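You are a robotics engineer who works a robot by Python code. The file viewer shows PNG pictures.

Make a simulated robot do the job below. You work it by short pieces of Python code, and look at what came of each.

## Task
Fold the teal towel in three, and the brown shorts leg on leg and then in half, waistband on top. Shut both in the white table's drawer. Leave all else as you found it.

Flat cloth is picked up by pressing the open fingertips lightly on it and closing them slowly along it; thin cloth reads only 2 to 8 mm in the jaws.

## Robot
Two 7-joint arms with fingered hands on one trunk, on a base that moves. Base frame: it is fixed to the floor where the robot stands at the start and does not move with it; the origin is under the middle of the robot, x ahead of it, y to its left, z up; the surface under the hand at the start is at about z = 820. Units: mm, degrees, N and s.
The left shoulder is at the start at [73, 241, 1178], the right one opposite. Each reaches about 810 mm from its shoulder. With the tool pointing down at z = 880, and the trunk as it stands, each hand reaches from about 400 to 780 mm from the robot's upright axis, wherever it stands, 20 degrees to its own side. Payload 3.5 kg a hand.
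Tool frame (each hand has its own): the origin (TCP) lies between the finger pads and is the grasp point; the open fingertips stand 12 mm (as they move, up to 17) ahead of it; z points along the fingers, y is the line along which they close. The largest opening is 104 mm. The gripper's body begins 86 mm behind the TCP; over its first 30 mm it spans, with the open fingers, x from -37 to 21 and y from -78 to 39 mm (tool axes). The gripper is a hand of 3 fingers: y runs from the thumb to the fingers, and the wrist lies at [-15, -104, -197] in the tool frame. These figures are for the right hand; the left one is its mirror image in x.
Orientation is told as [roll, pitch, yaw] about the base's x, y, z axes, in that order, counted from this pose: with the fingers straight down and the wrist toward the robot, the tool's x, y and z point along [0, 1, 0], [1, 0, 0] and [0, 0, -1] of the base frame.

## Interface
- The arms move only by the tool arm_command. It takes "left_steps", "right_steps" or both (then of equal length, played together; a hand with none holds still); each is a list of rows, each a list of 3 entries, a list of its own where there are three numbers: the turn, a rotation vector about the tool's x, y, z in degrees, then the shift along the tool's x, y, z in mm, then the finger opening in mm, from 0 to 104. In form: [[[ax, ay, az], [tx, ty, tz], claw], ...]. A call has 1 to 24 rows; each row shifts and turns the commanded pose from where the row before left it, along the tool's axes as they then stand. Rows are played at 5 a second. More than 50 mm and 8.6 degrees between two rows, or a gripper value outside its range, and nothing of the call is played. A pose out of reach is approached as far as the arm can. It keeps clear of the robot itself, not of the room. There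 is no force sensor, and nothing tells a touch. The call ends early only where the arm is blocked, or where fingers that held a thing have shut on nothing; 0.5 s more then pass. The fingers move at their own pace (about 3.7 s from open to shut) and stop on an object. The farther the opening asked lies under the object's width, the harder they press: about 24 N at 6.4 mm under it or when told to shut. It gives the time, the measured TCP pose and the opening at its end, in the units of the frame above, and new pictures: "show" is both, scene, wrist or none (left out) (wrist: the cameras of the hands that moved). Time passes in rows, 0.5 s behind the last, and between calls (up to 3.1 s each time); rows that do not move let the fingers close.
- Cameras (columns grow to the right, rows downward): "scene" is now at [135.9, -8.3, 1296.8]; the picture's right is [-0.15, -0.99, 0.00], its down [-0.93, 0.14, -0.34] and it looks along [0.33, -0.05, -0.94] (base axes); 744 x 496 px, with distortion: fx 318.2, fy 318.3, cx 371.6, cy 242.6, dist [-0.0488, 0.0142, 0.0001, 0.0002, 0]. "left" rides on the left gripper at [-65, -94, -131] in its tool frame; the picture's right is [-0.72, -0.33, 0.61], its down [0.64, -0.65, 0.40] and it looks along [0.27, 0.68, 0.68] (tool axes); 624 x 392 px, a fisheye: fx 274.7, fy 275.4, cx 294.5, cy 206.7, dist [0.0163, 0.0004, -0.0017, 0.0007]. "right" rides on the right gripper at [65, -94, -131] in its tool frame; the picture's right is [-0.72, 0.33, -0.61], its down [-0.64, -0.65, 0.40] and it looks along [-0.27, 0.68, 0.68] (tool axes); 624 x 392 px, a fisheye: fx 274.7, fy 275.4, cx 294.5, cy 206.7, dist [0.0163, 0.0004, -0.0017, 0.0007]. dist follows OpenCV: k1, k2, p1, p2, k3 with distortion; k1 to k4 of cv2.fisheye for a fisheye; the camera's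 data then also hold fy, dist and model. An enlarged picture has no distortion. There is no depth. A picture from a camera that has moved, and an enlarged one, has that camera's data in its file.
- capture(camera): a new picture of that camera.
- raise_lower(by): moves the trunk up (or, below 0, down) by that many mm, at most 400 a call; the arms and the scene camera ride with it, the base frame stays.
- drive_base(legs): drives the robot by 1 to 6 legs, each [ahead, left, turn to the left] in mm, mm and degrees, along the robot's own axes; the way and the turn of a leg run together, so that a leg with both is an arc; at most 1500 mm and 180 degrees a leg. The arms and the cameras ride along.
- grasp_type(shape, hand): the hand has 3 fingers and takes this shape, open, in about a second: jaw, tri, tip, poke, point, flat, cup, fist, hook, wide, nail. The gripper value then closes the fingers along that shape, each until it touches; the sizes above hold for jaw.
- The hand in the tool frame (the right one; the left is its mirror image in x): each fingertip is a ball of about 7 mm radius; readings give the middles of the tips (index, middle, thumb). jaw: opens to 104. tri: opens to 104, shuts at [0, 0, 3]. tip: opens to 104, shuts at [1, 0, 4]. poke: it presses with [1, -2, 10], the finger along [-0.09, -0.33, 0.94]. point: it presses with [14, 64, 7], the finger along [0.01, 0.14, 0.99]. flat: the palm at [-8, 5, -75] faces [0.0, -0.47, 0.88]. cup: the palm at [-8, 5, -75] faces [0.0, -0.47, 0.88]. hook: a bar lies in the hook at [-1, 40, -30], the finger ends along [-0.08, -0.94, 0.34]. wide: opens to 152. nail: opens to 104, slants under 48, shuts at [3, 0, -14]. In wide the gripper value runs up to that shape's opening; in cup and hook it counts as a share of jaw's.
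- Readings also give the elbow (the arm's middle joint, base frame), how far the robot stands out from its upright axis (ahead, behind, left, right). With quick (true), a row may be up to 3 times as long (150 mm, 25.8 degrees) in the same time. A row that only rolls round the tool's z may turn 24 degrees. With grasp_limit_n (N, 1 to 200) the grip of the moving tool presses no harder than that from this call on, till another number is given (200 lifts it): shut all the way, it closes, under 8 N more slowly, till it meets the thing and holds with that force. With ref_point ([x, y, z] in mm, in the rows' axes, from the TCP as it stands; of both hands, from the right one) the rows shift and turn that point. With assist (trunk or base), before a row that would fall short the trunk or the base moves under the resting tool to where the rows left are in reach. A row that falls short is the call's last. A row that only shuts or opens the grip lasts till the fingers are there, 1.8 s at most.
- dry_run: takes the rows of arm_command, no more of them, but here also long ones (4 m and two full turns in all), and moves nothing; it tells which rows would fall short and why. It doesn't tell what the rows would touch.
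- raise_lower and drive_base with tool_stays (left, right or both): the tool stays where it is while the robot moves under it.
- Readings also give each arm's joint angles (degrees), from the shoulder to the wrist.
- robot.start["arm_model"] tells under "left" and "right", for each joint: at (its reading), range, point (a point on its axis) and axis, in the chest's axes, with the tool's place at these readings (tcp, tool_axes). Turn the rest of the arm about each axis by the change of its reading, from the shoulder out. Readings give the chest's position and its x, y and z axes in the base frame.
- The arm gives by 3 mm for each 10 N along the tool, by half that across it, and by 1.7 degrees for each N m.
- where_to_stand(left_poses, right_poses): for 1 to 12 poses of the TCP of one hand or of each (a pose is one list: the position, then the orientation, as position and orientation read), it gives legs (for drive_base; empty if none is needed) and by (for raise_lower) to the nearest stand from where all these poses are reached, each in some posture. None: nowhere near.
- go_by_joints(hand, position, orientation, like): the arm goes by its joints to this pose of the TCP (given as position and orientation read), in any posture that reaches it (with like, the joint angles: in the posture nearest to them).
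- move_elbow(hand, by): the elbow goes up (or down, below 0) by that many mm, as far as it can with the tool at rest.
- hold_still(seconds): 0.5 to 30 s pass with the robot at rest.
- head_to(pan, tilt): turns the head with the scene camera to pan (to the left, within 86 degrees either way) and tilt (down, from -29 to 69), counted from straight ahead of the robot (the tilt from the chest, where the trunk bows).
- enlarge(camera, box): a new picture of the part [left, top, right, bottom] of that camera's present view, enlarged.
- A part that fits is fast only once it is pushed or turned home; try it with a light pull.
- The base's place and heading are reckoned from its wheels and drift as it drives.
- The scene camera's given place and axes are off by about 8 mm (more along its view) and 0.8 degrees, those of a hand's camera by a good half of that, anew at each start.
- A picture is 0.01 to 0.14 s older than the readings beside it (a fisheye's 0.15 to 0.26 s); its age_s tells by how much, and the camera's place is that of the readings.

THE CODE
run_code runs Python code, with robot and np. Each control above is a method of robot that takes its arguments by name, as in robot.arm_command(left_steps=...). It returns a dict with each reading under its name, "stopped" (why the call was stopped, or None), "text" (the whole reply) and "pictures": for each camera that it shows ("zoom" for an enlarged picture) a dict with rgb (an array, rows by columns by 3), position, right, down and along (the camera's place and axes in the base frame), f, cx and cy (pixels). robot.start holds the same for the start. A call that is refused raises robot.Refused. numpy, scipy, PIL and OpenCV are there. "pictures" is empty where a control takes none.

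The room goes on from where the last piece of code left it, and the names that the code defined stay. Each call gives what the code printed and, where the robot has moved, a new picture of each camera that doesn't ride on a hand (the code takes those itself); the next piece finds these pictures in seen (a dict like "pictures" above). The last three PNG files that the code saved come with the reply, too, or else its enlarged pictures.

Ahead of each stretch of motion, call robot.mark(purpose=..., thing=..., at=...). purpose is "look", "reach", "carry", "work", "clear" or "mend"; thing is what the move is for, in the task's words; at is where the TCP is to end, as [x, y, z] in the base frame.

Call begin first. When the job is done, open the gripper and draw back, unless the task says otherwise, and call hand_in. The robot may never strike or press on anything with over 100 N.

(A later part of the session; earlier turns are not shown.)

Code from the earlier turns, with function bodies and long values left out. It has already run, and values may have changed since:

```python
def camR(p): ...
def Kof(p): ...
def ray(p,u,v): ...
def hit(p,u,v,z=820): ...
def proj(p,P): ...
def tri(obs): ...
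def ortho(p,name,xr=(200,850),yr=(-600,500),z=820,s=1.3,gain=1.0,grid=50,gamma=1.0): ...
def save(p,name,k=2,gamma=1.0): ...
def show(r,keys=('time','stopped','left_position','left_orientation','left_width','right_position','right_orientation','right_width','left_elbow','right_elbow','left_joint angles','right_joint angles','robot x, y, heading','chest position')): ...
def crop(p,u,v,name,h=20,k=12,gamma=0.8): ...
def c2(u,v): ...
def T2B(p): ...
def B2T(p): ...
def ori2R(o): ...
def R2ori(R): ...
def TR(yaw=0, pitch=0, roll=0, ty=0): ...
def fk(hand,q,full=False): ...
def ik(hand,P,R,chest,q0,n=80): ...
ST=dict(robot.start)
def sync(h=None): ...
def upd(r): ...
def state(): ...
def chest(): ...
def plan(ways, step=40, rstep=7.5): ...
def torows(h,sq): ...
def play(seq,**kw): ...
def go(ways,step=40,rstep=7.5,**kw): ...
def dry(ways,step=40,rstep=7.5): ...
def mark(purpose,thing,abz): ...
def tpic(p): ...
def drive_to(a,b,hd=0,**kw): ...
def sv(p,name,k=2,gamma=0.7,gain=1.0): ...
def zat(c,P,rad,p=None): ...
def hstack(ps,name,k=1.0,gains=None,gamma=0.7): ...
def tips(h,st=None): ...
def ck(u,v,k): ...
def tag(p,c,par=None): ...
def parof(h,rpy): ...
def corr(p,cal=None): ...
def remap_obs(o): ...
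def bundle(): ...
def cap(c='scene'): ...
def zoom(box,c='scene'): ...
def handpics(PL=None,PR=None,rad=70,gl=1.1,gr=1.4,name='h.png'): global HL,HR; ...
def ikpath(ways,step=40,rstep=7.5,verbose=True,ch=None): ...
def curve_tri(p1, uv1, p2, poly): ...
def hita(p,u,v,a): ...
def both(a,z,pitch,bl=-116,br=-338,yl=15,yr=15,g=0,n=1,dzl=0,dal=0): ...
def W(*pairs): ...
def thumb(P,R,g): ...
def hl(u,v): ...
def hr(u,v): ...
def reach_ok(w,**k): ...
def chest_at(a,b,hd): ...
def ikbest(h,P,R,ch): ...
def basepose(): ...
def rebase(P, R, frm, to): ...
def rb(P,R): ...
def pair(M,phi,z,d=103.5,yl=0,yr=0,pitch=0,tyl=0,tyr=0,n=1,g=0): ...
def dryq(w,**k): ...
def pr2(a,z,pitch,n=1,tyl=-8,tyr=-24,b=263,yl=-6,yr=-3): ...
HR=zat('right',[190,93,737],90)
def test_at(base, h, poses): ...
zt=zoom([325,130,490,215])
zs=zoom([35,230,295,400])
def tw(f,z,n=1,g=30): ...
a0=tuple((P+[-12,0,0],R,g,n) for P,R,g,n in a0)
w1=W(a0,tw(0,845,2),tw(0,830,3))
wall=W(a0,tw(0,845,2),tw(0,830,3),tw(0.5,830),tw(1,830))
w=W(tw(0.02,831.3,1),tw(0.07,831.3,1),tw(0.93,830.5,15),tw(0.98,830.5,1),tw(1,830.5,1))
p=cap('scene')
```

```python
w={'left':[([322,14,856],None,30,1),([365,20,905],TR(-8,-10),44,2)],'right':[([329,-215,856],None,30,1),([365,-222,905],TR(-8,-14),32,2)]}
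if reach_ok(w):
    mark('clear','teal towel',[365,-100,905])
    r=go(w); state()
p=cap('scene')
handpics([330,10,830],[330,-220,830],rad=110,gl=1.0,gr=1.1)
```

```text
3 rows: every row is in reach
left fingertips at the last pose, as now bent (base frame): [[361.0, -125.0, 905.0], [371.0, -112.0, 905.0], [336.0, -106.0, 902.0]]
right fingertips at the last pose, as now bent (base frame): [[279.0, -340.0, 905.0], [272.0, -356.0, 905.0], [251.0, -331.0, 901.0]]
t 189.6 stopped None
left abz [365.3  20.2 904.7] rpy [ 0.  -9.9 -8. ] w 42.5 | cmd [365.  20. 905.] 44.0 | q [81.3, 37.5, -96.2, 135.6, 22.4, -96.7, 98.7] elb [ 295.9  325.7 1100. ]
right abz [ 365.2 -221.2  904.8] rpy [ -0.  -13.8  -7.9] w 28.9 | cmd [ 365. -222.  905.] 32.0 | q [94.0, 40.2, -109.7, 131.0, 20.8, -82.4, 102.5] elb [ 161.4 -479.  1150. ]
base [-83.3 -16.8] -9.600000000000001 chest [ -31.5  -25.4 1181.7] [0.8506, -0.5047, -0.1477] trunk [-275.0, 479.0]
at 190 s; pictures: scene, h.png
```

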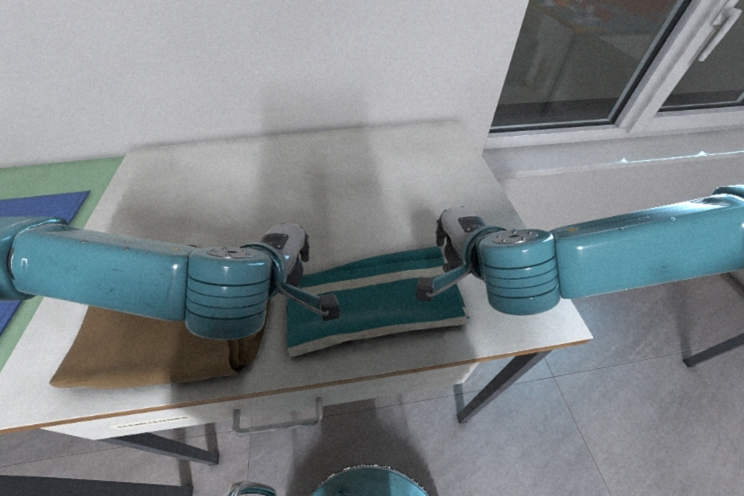

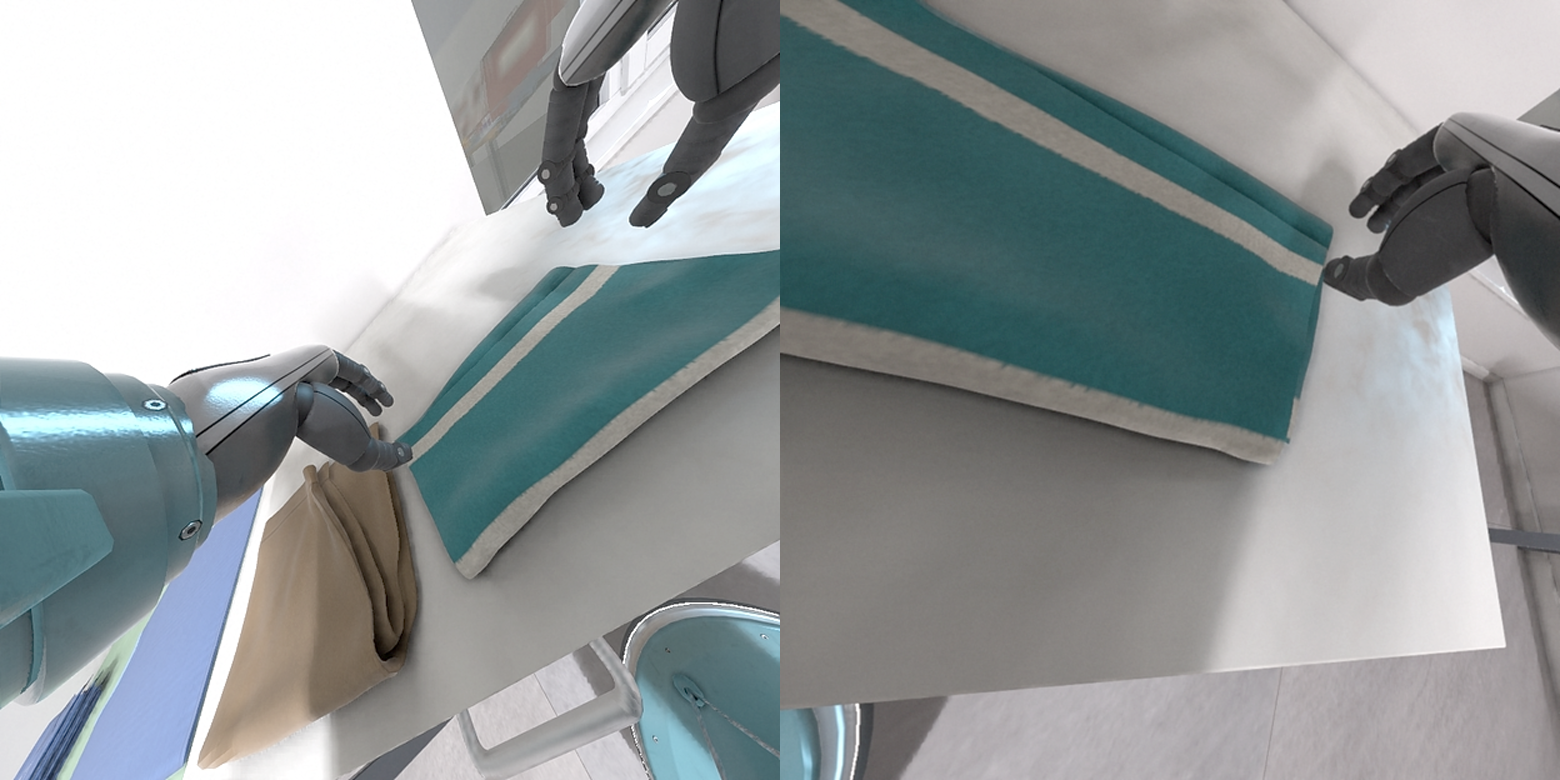

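```python
mark('reach','drawer',[40,140,905])
r=drive_to(-436,264,0); state()
p=cap('scene'); sv(p,'s.png',2)
ortho(p,'o.png',xr=(180,600),yr=(-470,520),z=826,s=1.4,gain=1.1,gamma=0.7)
```

```text
t 192.6 stopped None
left abz [  3.9 374.  904.5] rpy [-0.  -9.9  2.1] w 42.5 | cmd [  3.9 374.  904.5] 44.0 | q [81.3, 37.5, -96.2, 135.5, 22.3, -96.6, 98.7] elb [-117.4  663.  1100. ]
right abz [ 46.2 136.1 904.7] rpy [ -0.  -13.8   2.1] w 28.9 | cmd [ 46.2 136.1 904.7] 32.0 | q [94.0, 40.2, -109.7, 130.9, 20.8, -82.3, 102.5] elb [-110.2 -153.7 1149. ]
base [-435.7  258.9] 0.6000000000000014 chest [-379.   259.6 1181.7] [0.9257, -0.3483, -0.1475] trunk [-276.0, 478.0]
at 193 s; pictures: scene, s.png, o.png
```

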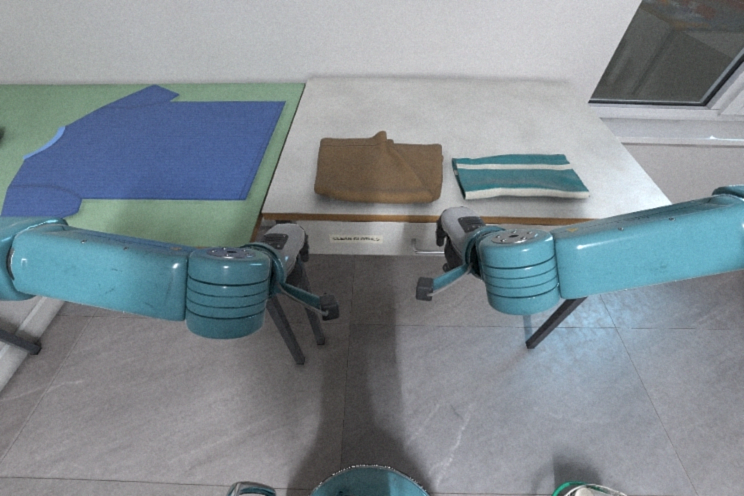

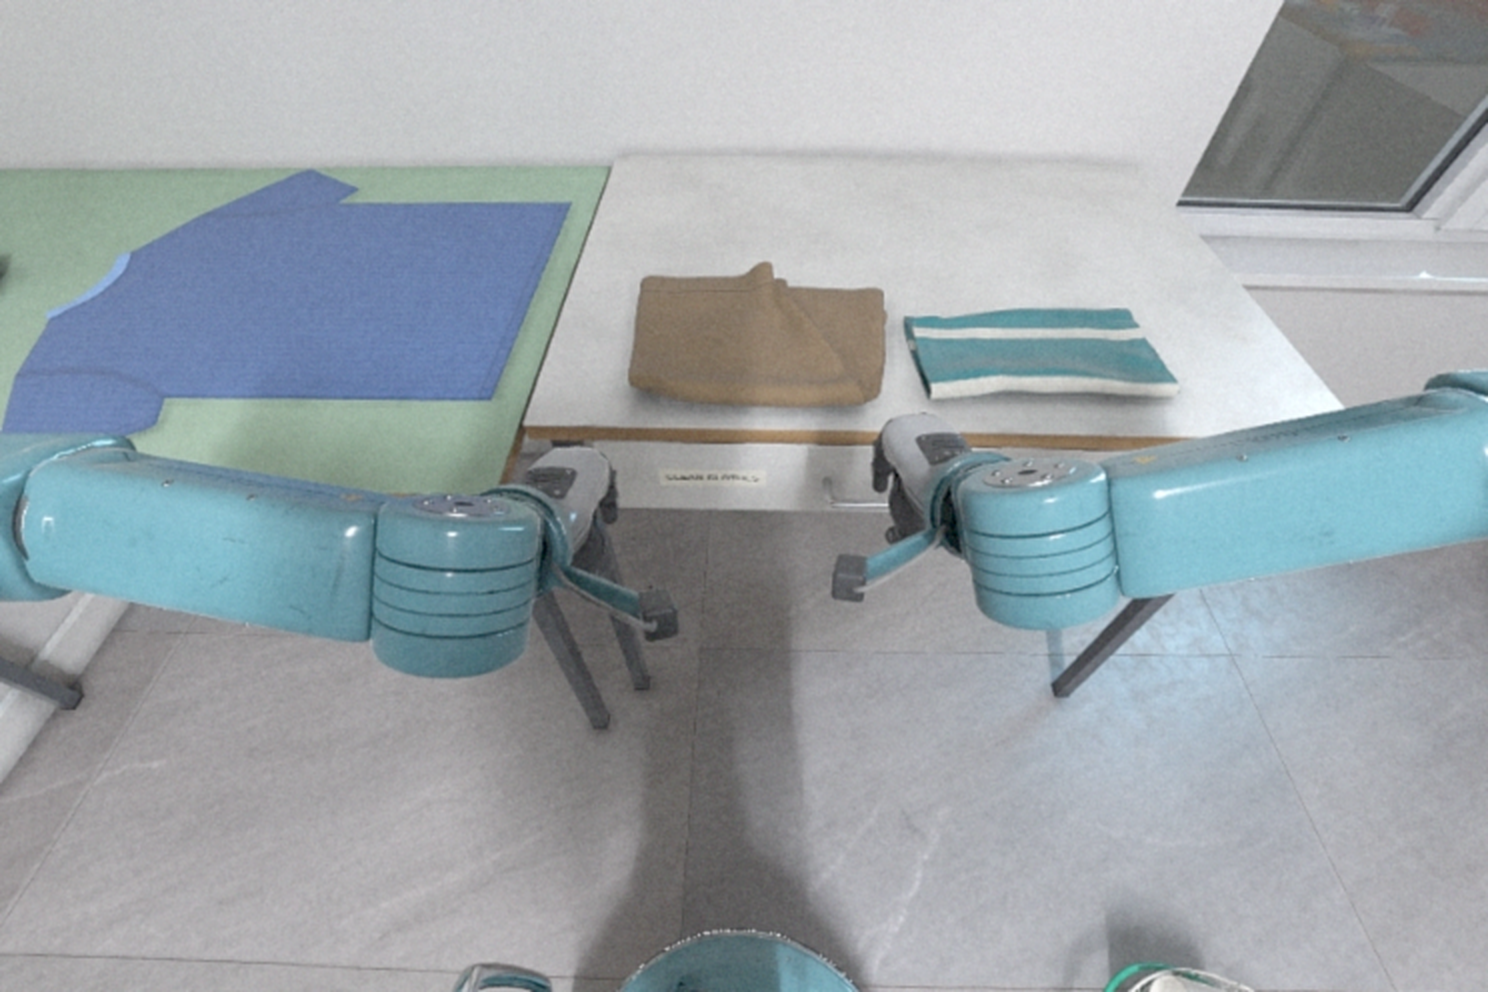

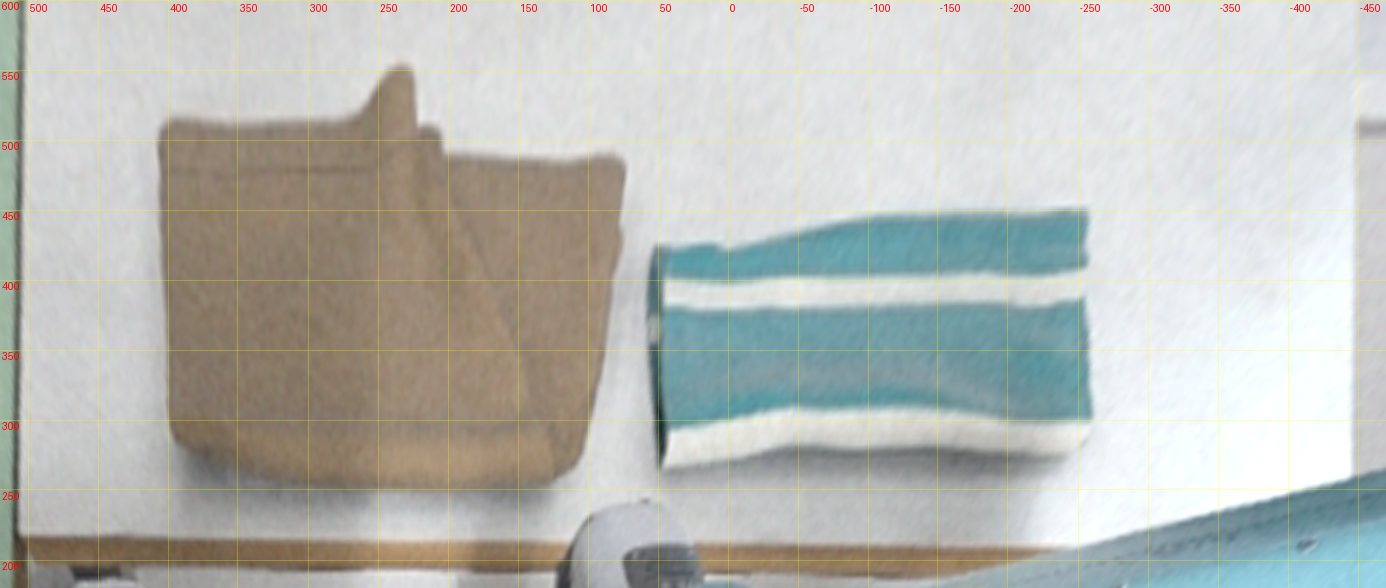

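```python
p_both=p
handpics([200,93,733],[200,93,733],rad=90,gl=1.0,gr=1.2)
```

```text
at 193 s; pictures: h.png
```

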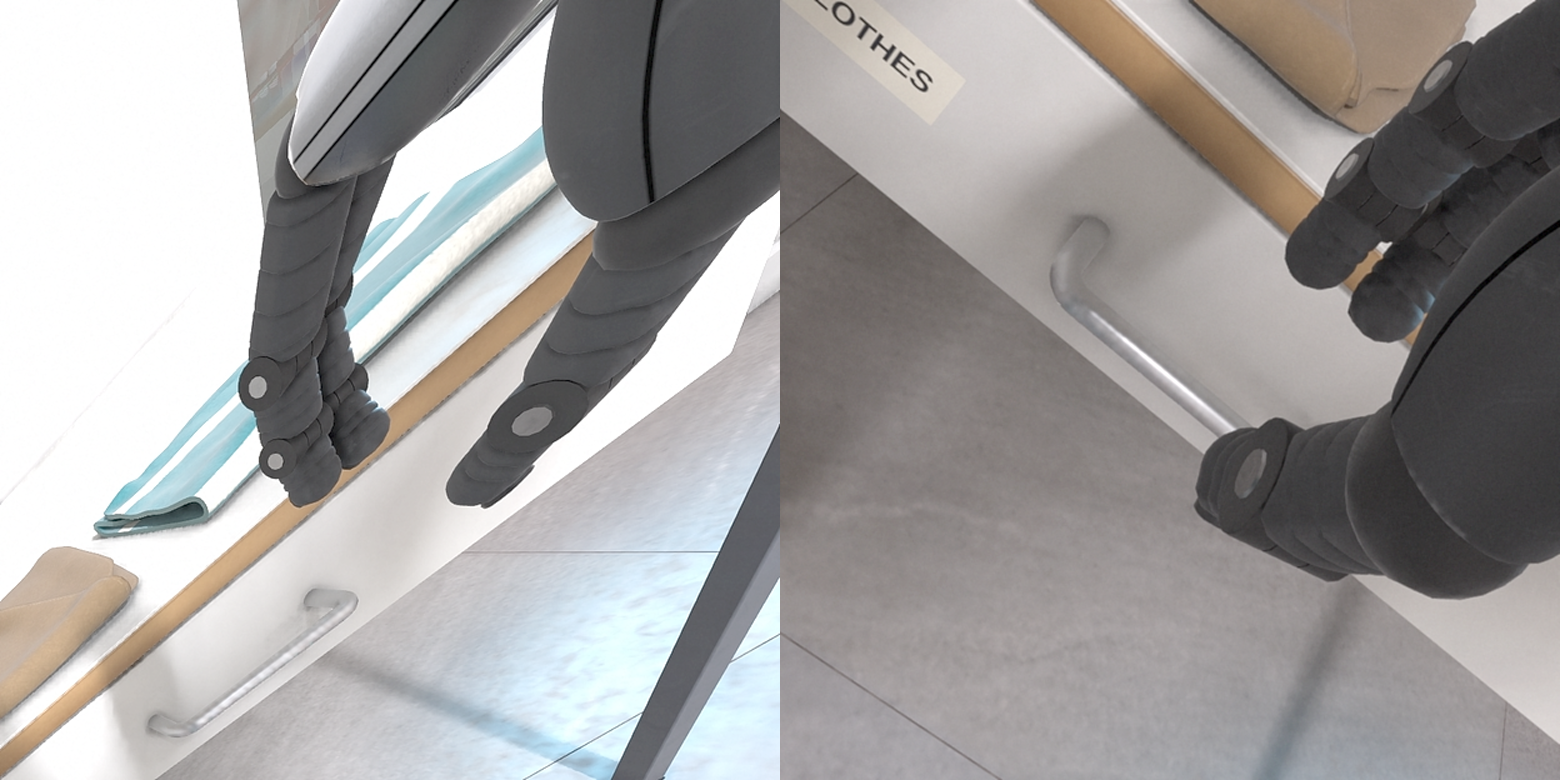

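```python
zh=zoom([400,228,450,262]); sv(zh,'z.png',1.0,gamma=1.0)
print('corner',tri([hl(183,731),hr(1066,292)]))
print('post',tri([hl(157,722),hr(1092,228)]))
H1=(HL,HR)
Rh=TR(0,-22)
w={'right':[([110,105,840],TR(0,-20),30,2),([163,92,778],Rh,30,3)]}
if reach_ok(w):
    mark('reach','drawer handle',[186,92,731])
    r=go(w); state()
handpics([200,93,733],[195,93,735],rad=70,gl=1.0,gr=1.2)
```

```text
corner (array([201.1, 153. , 717.4]), array([1.2, 1.2]))
post (array([220.4, 161.7, 731.1]), array([1.2, 1.2]))
6 rows: every row is in reach
right fingertips at the last pose, as now bent (base frame): [[209.0, 25.0, 783.0], [203.0, 9.0, 783.0], [167.0, 34.0, 767.0]]
t 194.9 stopped None
left abz [  3.7 374.  904.3] rpy [-0.  -9.9  2.1] w 42.5 | cmd [  3.9 374.  904.5] 44.0 | q [81.3, 37.5, -96.2, 135.6, 22.4, -96.7, 98.7] elb [-117.4  663.  1100. ]
right abz [163.4  92.1 778. ] rpy [ -0.1 -21.9   0.2] w 28.6 | cmd [163.  92. 778.] 30.0 | q [79.5, 34.5, -114.5, 94.0, -2.5, -58.0, 111.4] elb [-111.4 -128.4 1081. ]
base [-436.   259.2] 0.6000000000000014 chest [-379.   259.5 1181.2] [0.9256, -0.3483, -0.1481] trunk [-276.0, 478.0]
at 195 s; pictures: scene, z.png, h.png
```

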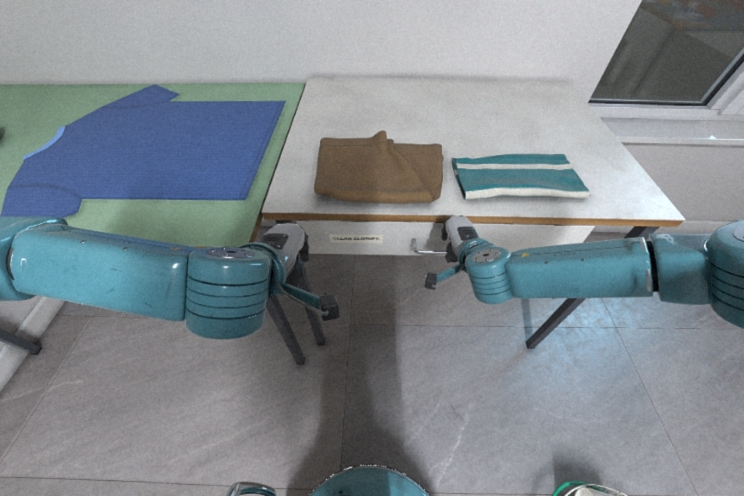

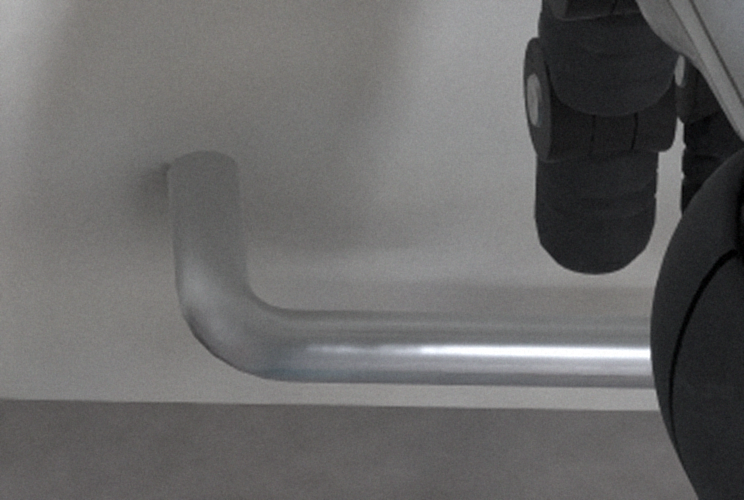

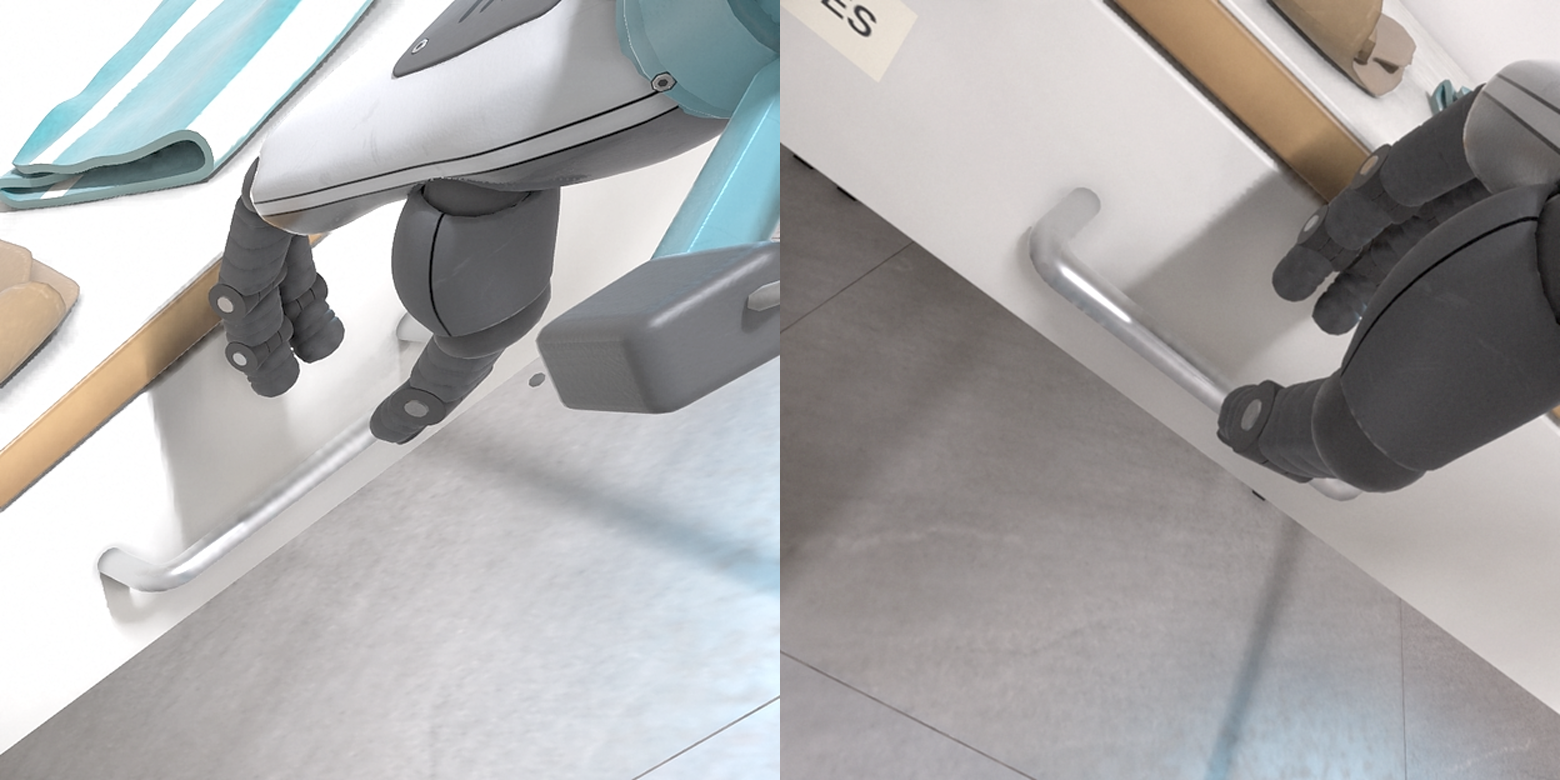

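```python
def line_az(obs):
    A=[];B=[]
    for pp,u,v in obs:
        d=ray(pp,u,v); o=np.array(pp['position']); n=np.array([d[2],-d[0]]); n/=np.linalg.norm(n)
        A.append(n);B.append(n@o[[0,2]])
    X=np.linalg.lstsq(np.array(A),np.array(B),rcond=None)[0]; return X,np.array(A)@X-B
ob=[hr(1150,343),(H1[1],*ck(1150-780,366,1.25)) if False else (H1[1],*hr(1150,366)[1:]),hl(280,499),(zh,500,349)]
print(line_az(ob),line_az(ob[:2]))
print('post',tri([hr(1083,203),(H1[1],*hr(1092,228)[1:]),hl(110,565),(zh,203,168)]))
```

```text
(array([189.8, 725.8]), array([-0.1, -0.1,  0.2, -0. ])) (array([189.8, 725.6]), array([-0., -0.]))
post (array([227., 160., 726.]), array([0.4, 1.4, 1.3, 1.8]))
at 195 s; pictures: none, as the robot has not moved
```

```python
w={'right':[([183,92,743],Rh,30,2),([191.5,92,720.5],Rh,30,2),(None,None,0,1),(None,None,0,1)]}
if reach_ok(w):
    r=go(w); state(); print(tips('right'))
handpics([190,93,725],[190,93,725],rad=55,gl=1.0,gr=1.2)
```

```text
6 rows: every row is in reach
right fingertips at the last pose, as now bent (base frame): [[235.0, 15.0, 725.0], [229.0, -1.0, 725.0], [193.0, 24.0, 709.0]]
t 197.4 stopped None
left abz [  4.  373.9 904.3] rpy [ 0.  -9.8  2.1] w 42.5 | cmd [  3.9 374.  904.5] 44.0 | q [81.4, 37.5, -96.1, 135.6, 22.5, -96.8, 98.7] elb [-117.4  663.  1099. ]
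right abz [190.9  91.7 717.9] rpy [ -0.1 -21.8   0.2] w 0.0 | cmd [191.5  92.  720.5] 0.0 | q [72.6, 26.8, -114.0, 74.8, -7.5, -48.6, 116.5] elb [-109.2  -92.3 1045. ]
base [-436.1  259.1] 0.6000000000000014 chest [-378.6  259.4 1180.9] [0.9255, -0.3483, -0.1487] trunk [-276.0, 478.0]
[[194.8  97.9 716. ]
 [191.4  81.5 715.8]
 [187.5  90.6 714.3]]
at 197 s; pictures: scene, h.png
```

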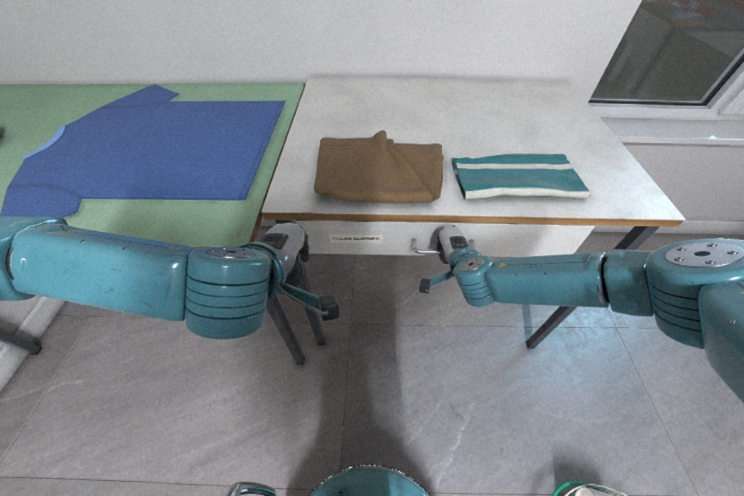

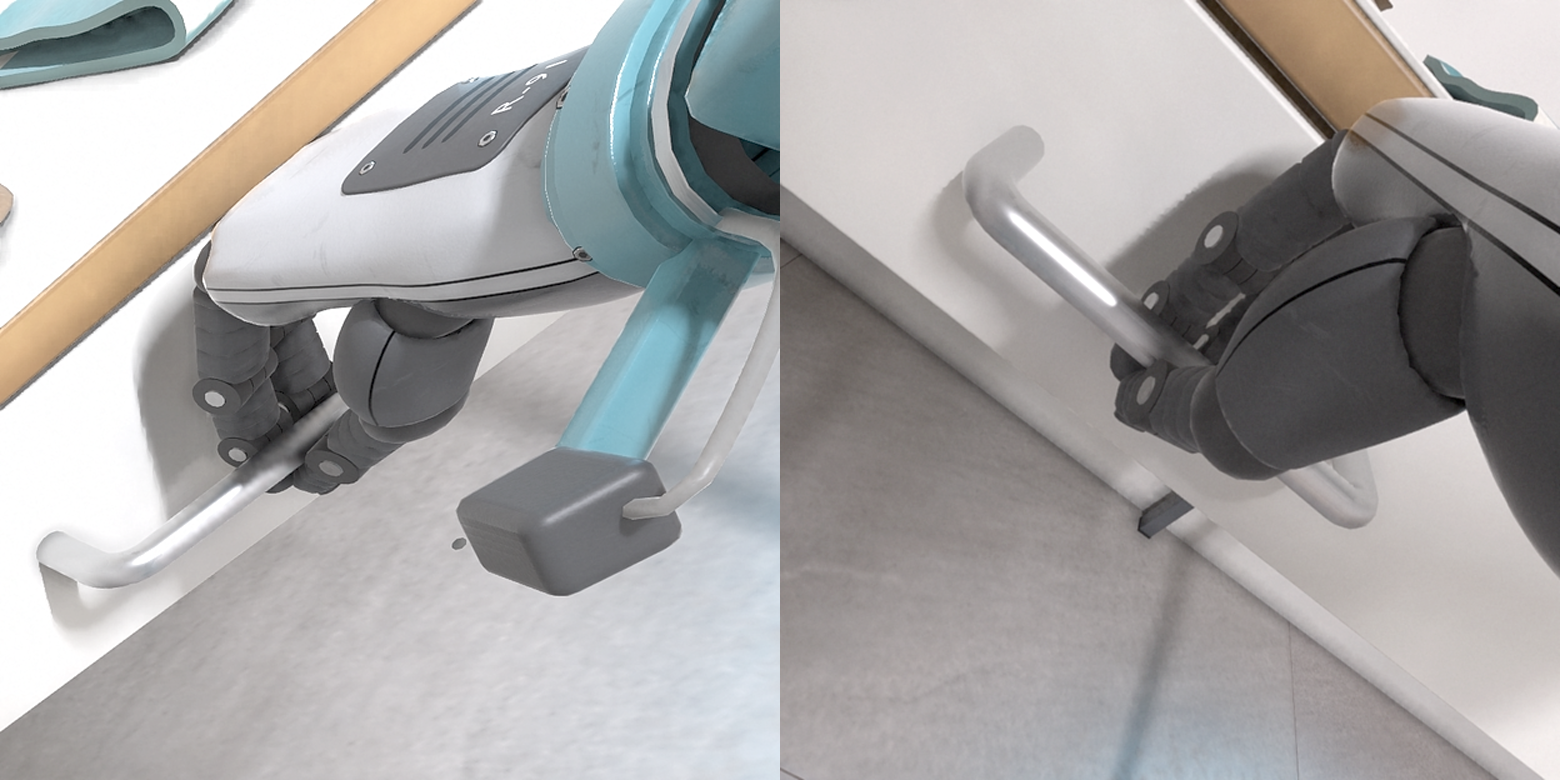

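```python
def hp(a,n=1,g=0,R=None): return ([a,92+(191-a)*0.009,718.5],Rh if R is None else R,g,n)
w={'right':[hp(187),hp(180),hp(168),hp(0,9),hp(-10)]}
if reach_ok({'right':w['right']+[hp(-160)]}) or True:
    mark('work','drawer',[-10,94,718.5])
    r=go(w); state(); print(tips('right'))
p=cap('scene'); sv(p,'s.png',2)
```

```text
17 rows: every row is in reach
right fingertips at the last pose, as now bent (base frame): [[-109.0, 150.0, 717.0], [-118.0, 138.0, 716.0], [-118.0, 147.0, 715.0]]
t 200.4 stopped None
left abz [  4.5 373.9 903.9] rpy [ 0.  -9.8  2.1] w 42.5 | cmd [  3.9 374.  904.5] 44.0 | q [81.3, 37.5, -96.2, 135.5, 22.3, -96.6, 98.7] elb [-118.3  662.6 1100. ]
right abz [ -3.3  92.7 717.7] rpy [ -0.1 -22.2  -0.1] w 0.0 | cmd [-10.   93.8 718.5] 0.0 | q [62.7, 39.1, -120.6, 112.3, -23.4, -80.9, 119.8] elb [-162.9 -150.4 1021. ]
base [-436.   259.2] 0.6000000000000014 chest [-378.1  259.3 1181.7] [0.9256, -0.3482, -0.1486] trunk [-276.0, 478.0]
[[  3.1  99.3 716.2]
 [ -1.   84.7 715. ]
 [ -5.6  94.  715.3]]
at 200 s; pictures: scene, s.png
```

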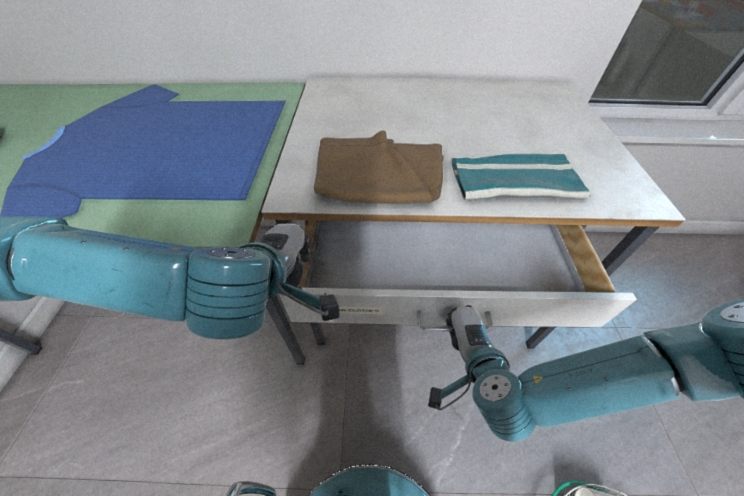

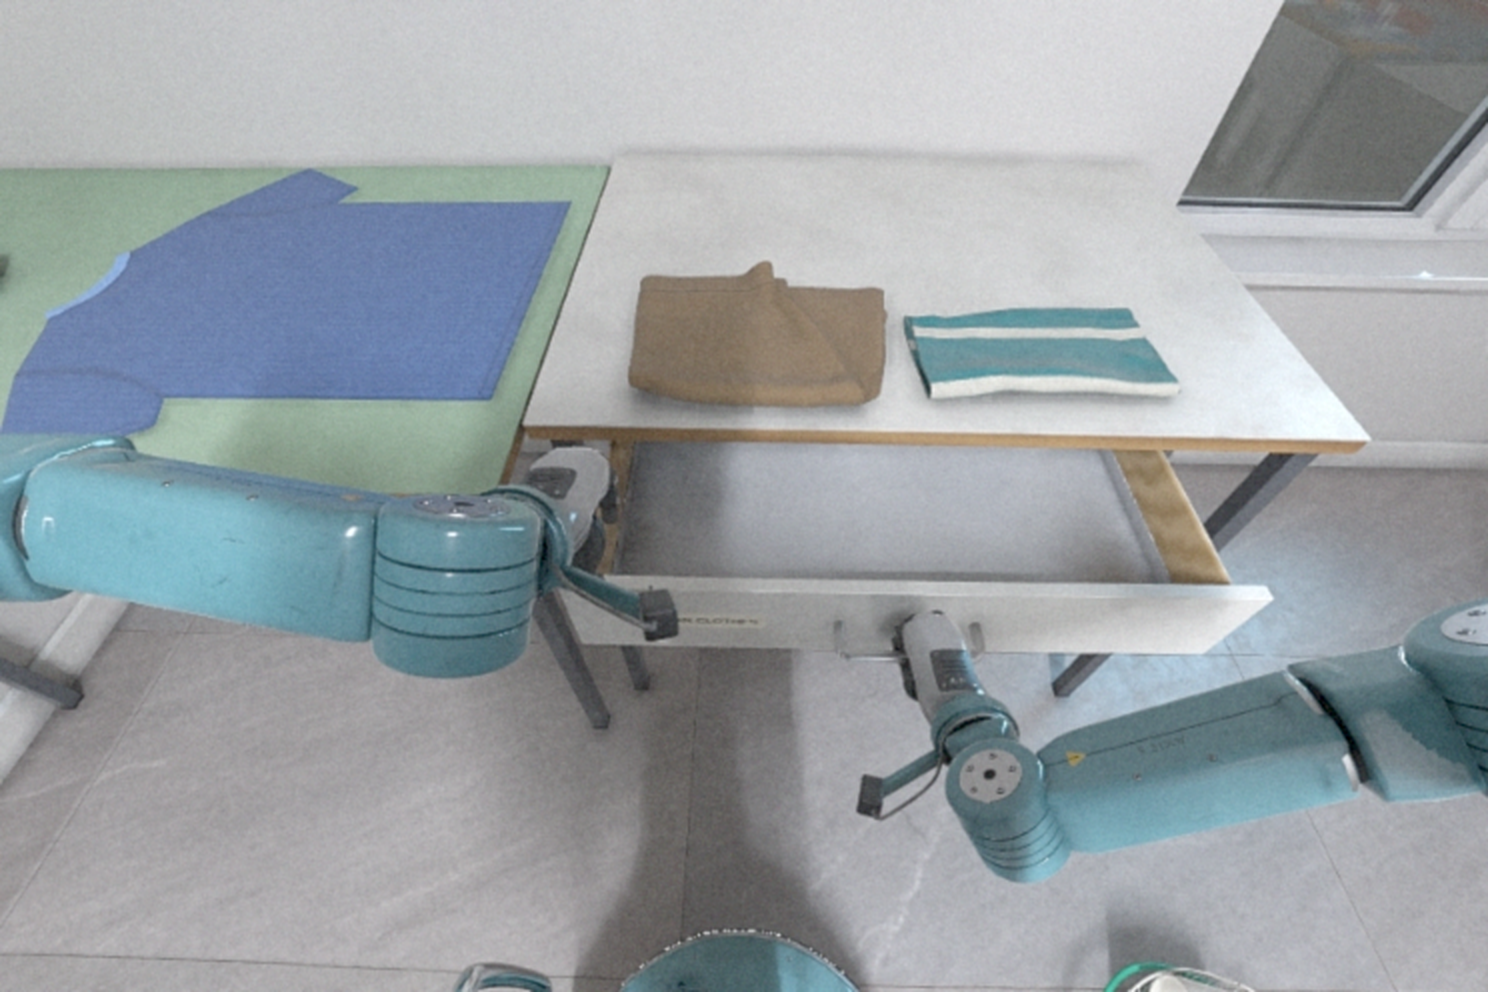

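```python
p_d1=p
zd=zoom([285,200,645,335]); sv(zd,'z.png',2.0,gamma=0.7)
pl=cap('left'); pr_=cap('right'); hstack([pl,pr_],'h.png',k=1.3,gains=[1.0,1.2])
print(r['text'][:1500])
```

```text
time: 200.4
left_position: [138.2, 347.4, 903.9]
left_orientation: [0.0, -9.8, -18.9]
left_width: 42.5
left_shape: jaw
left_fingertips: [[-5.5, 29.3, 4.0], [10.8, 28.9, 3.5], [-0.3, -30.2, 3.2]]
left_joint angles: [81.3, 37.5, -96.2, 135.5, 22.3, -96.6, 98.7]
left_elbow: [127.0, 661.0, 1100.0]
right_position: [30.1, 87.7, 717.7]
right_orientation: [-0.1, -22.2, -21.1]
right_width: 0.0
right_shape: jaw
right_fingertips: [[6.7, 5.4, 3.8], [-8.0, 1.1, 3.4], [1.3, -3.0, 1.4]]
right_joint angles: [62.7, 39.1, -120.6, 112.3, -23.4, -80.9, 119.8]
right_elbow: [-206.0, -82.0, 1021.0]
right joints allow a turn about the tool's z of: [90.0, -330.0]
trunk travel left (down, up): [-276.0, 478.0]
robot x, y, heading: [-314.2, 398.2, -20.4]
stands out: [500.0, 240.0, 460.0, 480.0]
chest position: [-260.0, 377.6, 1181.7]
chest axes: [[0.9256, -0.3482, -0.1486], [0.3522, 0.9359, 0.0002], [0.1391, -0.0525, 0.9889]]
head pan, tilt: [0.0, 50.1]
at 200 s; pictures: z.png, h.png
```

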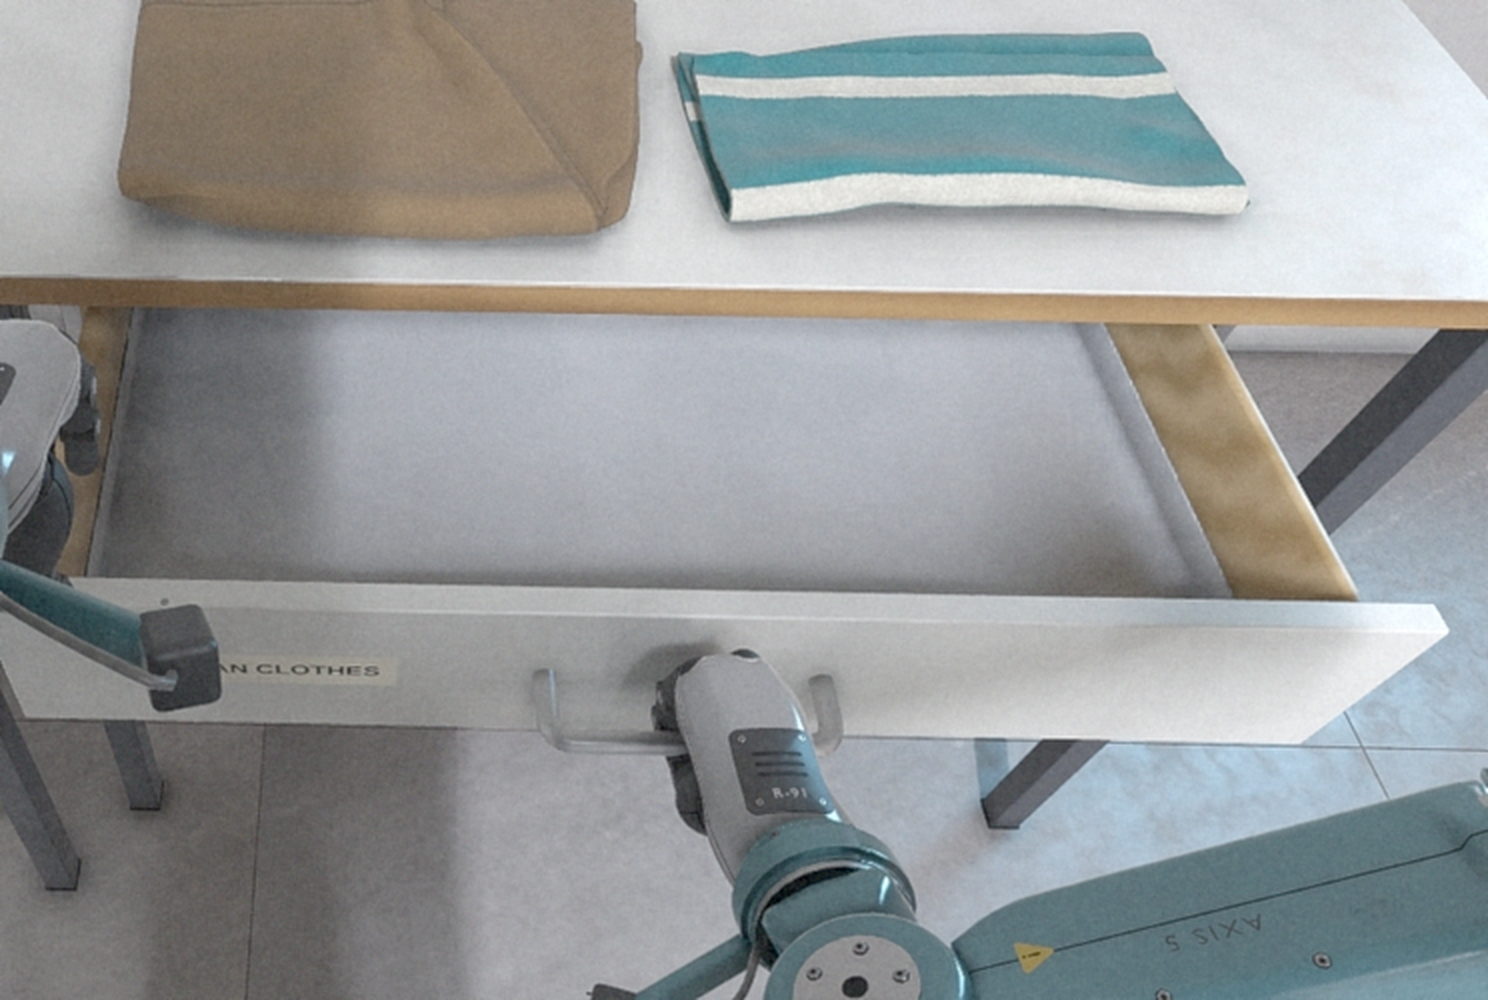

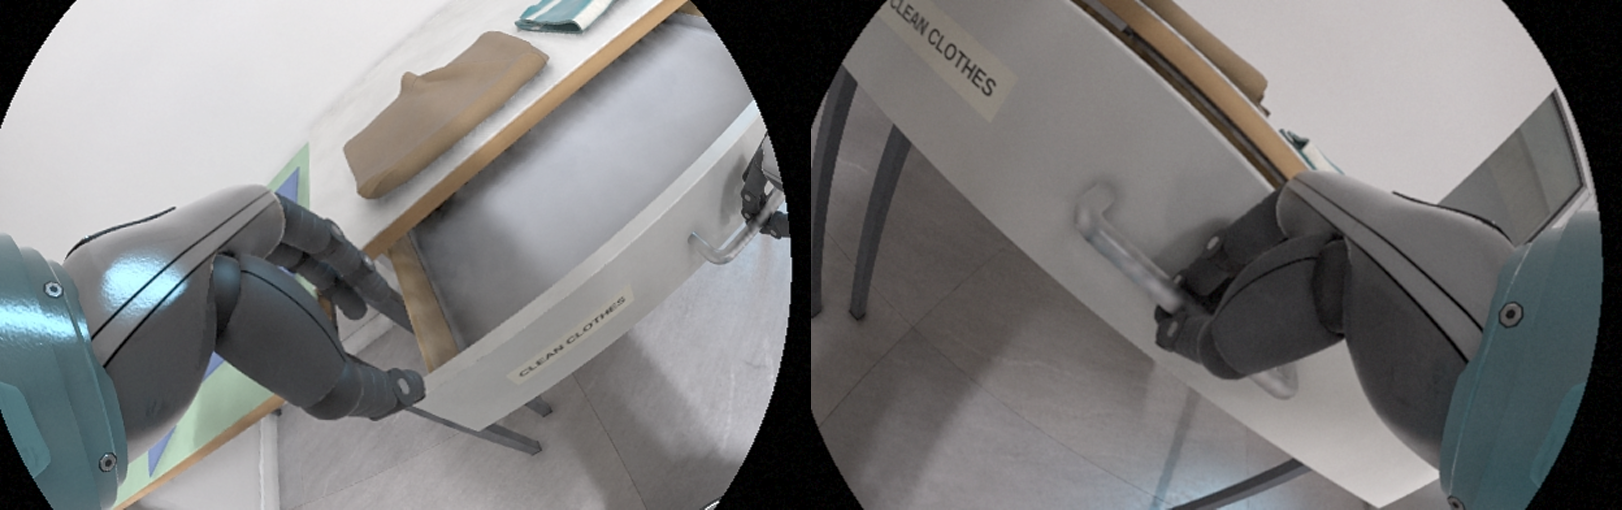

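```python
r=go({'right':[hp(-16,1)]}); print(B2T(ST['right_position']), ST['right_fingertips'])
```

```text
[ -9.8  92.8 717.6] [[6.7, 5.4, 3.8], [-8.0, 1.1, 3.4], [1.3, -3.0, 1.4]]
at 201 s; pictures: scene
```

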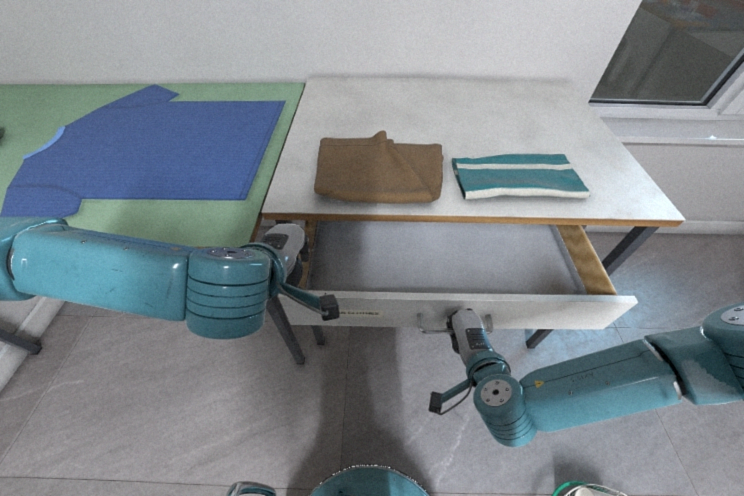

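```python
mark('work','drawer',[-86,94.5,718.5])
r=go({'right':[hp(-86,7)]}); print(B2T(ST['right_position']), ST['right_fingertips'])
pl=cap('left'); zl=zat('left',[300,250,700],220); sv(zl,'z.png',1.5,gamma=0.7)
```

```text
[-79.5  93.8 717.6] [[6.0, 5.1, 3.0], [-8.0, 1.1, 3.4], [1.3, -3.0, 1.4]]
at 203 s; pictures: scene, z.png
```

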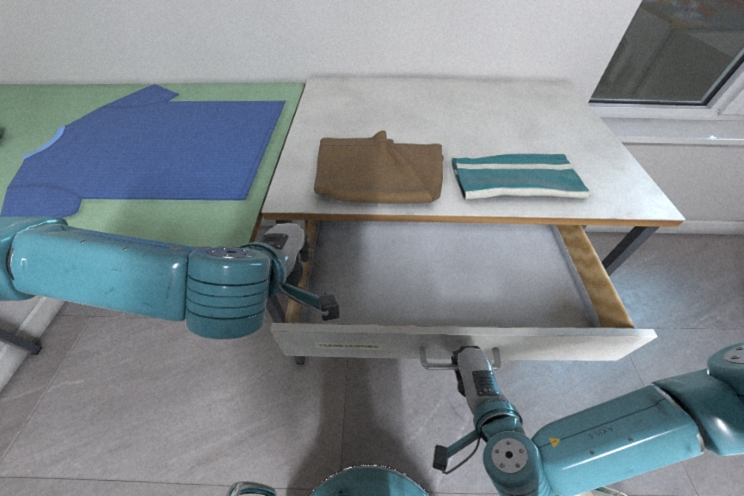

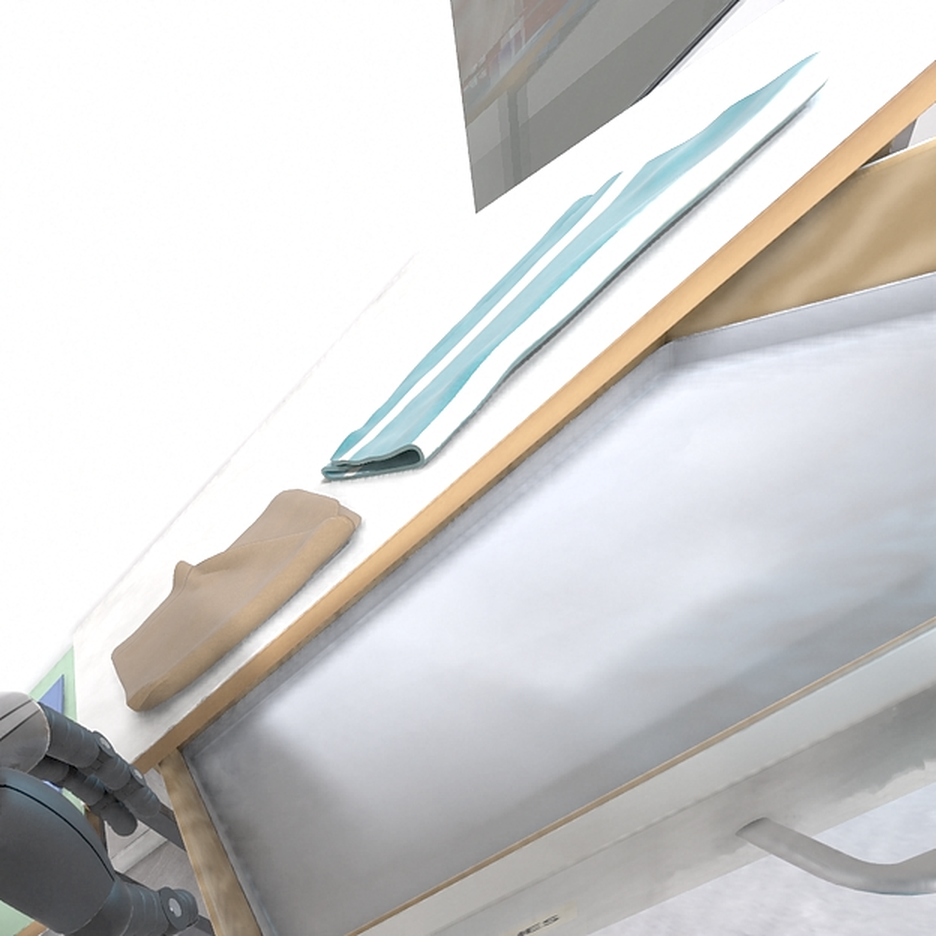

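```python
def line_bz(obs):
    A=[];B=[]
    for pp,u,v in obs:
        d=ray(pp,u,v); o=np.array(pp['position']); n=np.array([d[2],-d[1]]); n/=np.linalg.norm(n)
        A.append(n);B.append(n@o[[1,2]])
    X=np.linalg.lstsq(np.array(A),np.array(B),rcond=None)[0]; return X,np.array(A)@X-B
def hitb(pp,u,v,b): d=ray(pp,u,v); o=np.array(pp['position']); return o+d*(b-o[1])/d[1]
def hita(pp,u,v,a): d=ray(pp,u,v); o=np.array(pp['position']); return o+d*(a-o[0])/d[0]
zd=zoom([265,200,665,370]); sv(zd,'z.png',2.0,gamma=0.8)
pl=cap('left'); sv(pl,'l.png',2.4,gamma=1.0)
print(pl['position'])
```

```text
[-108.3  303.6 1014.5]
at 203 s; pictures: z.png, l.png
```

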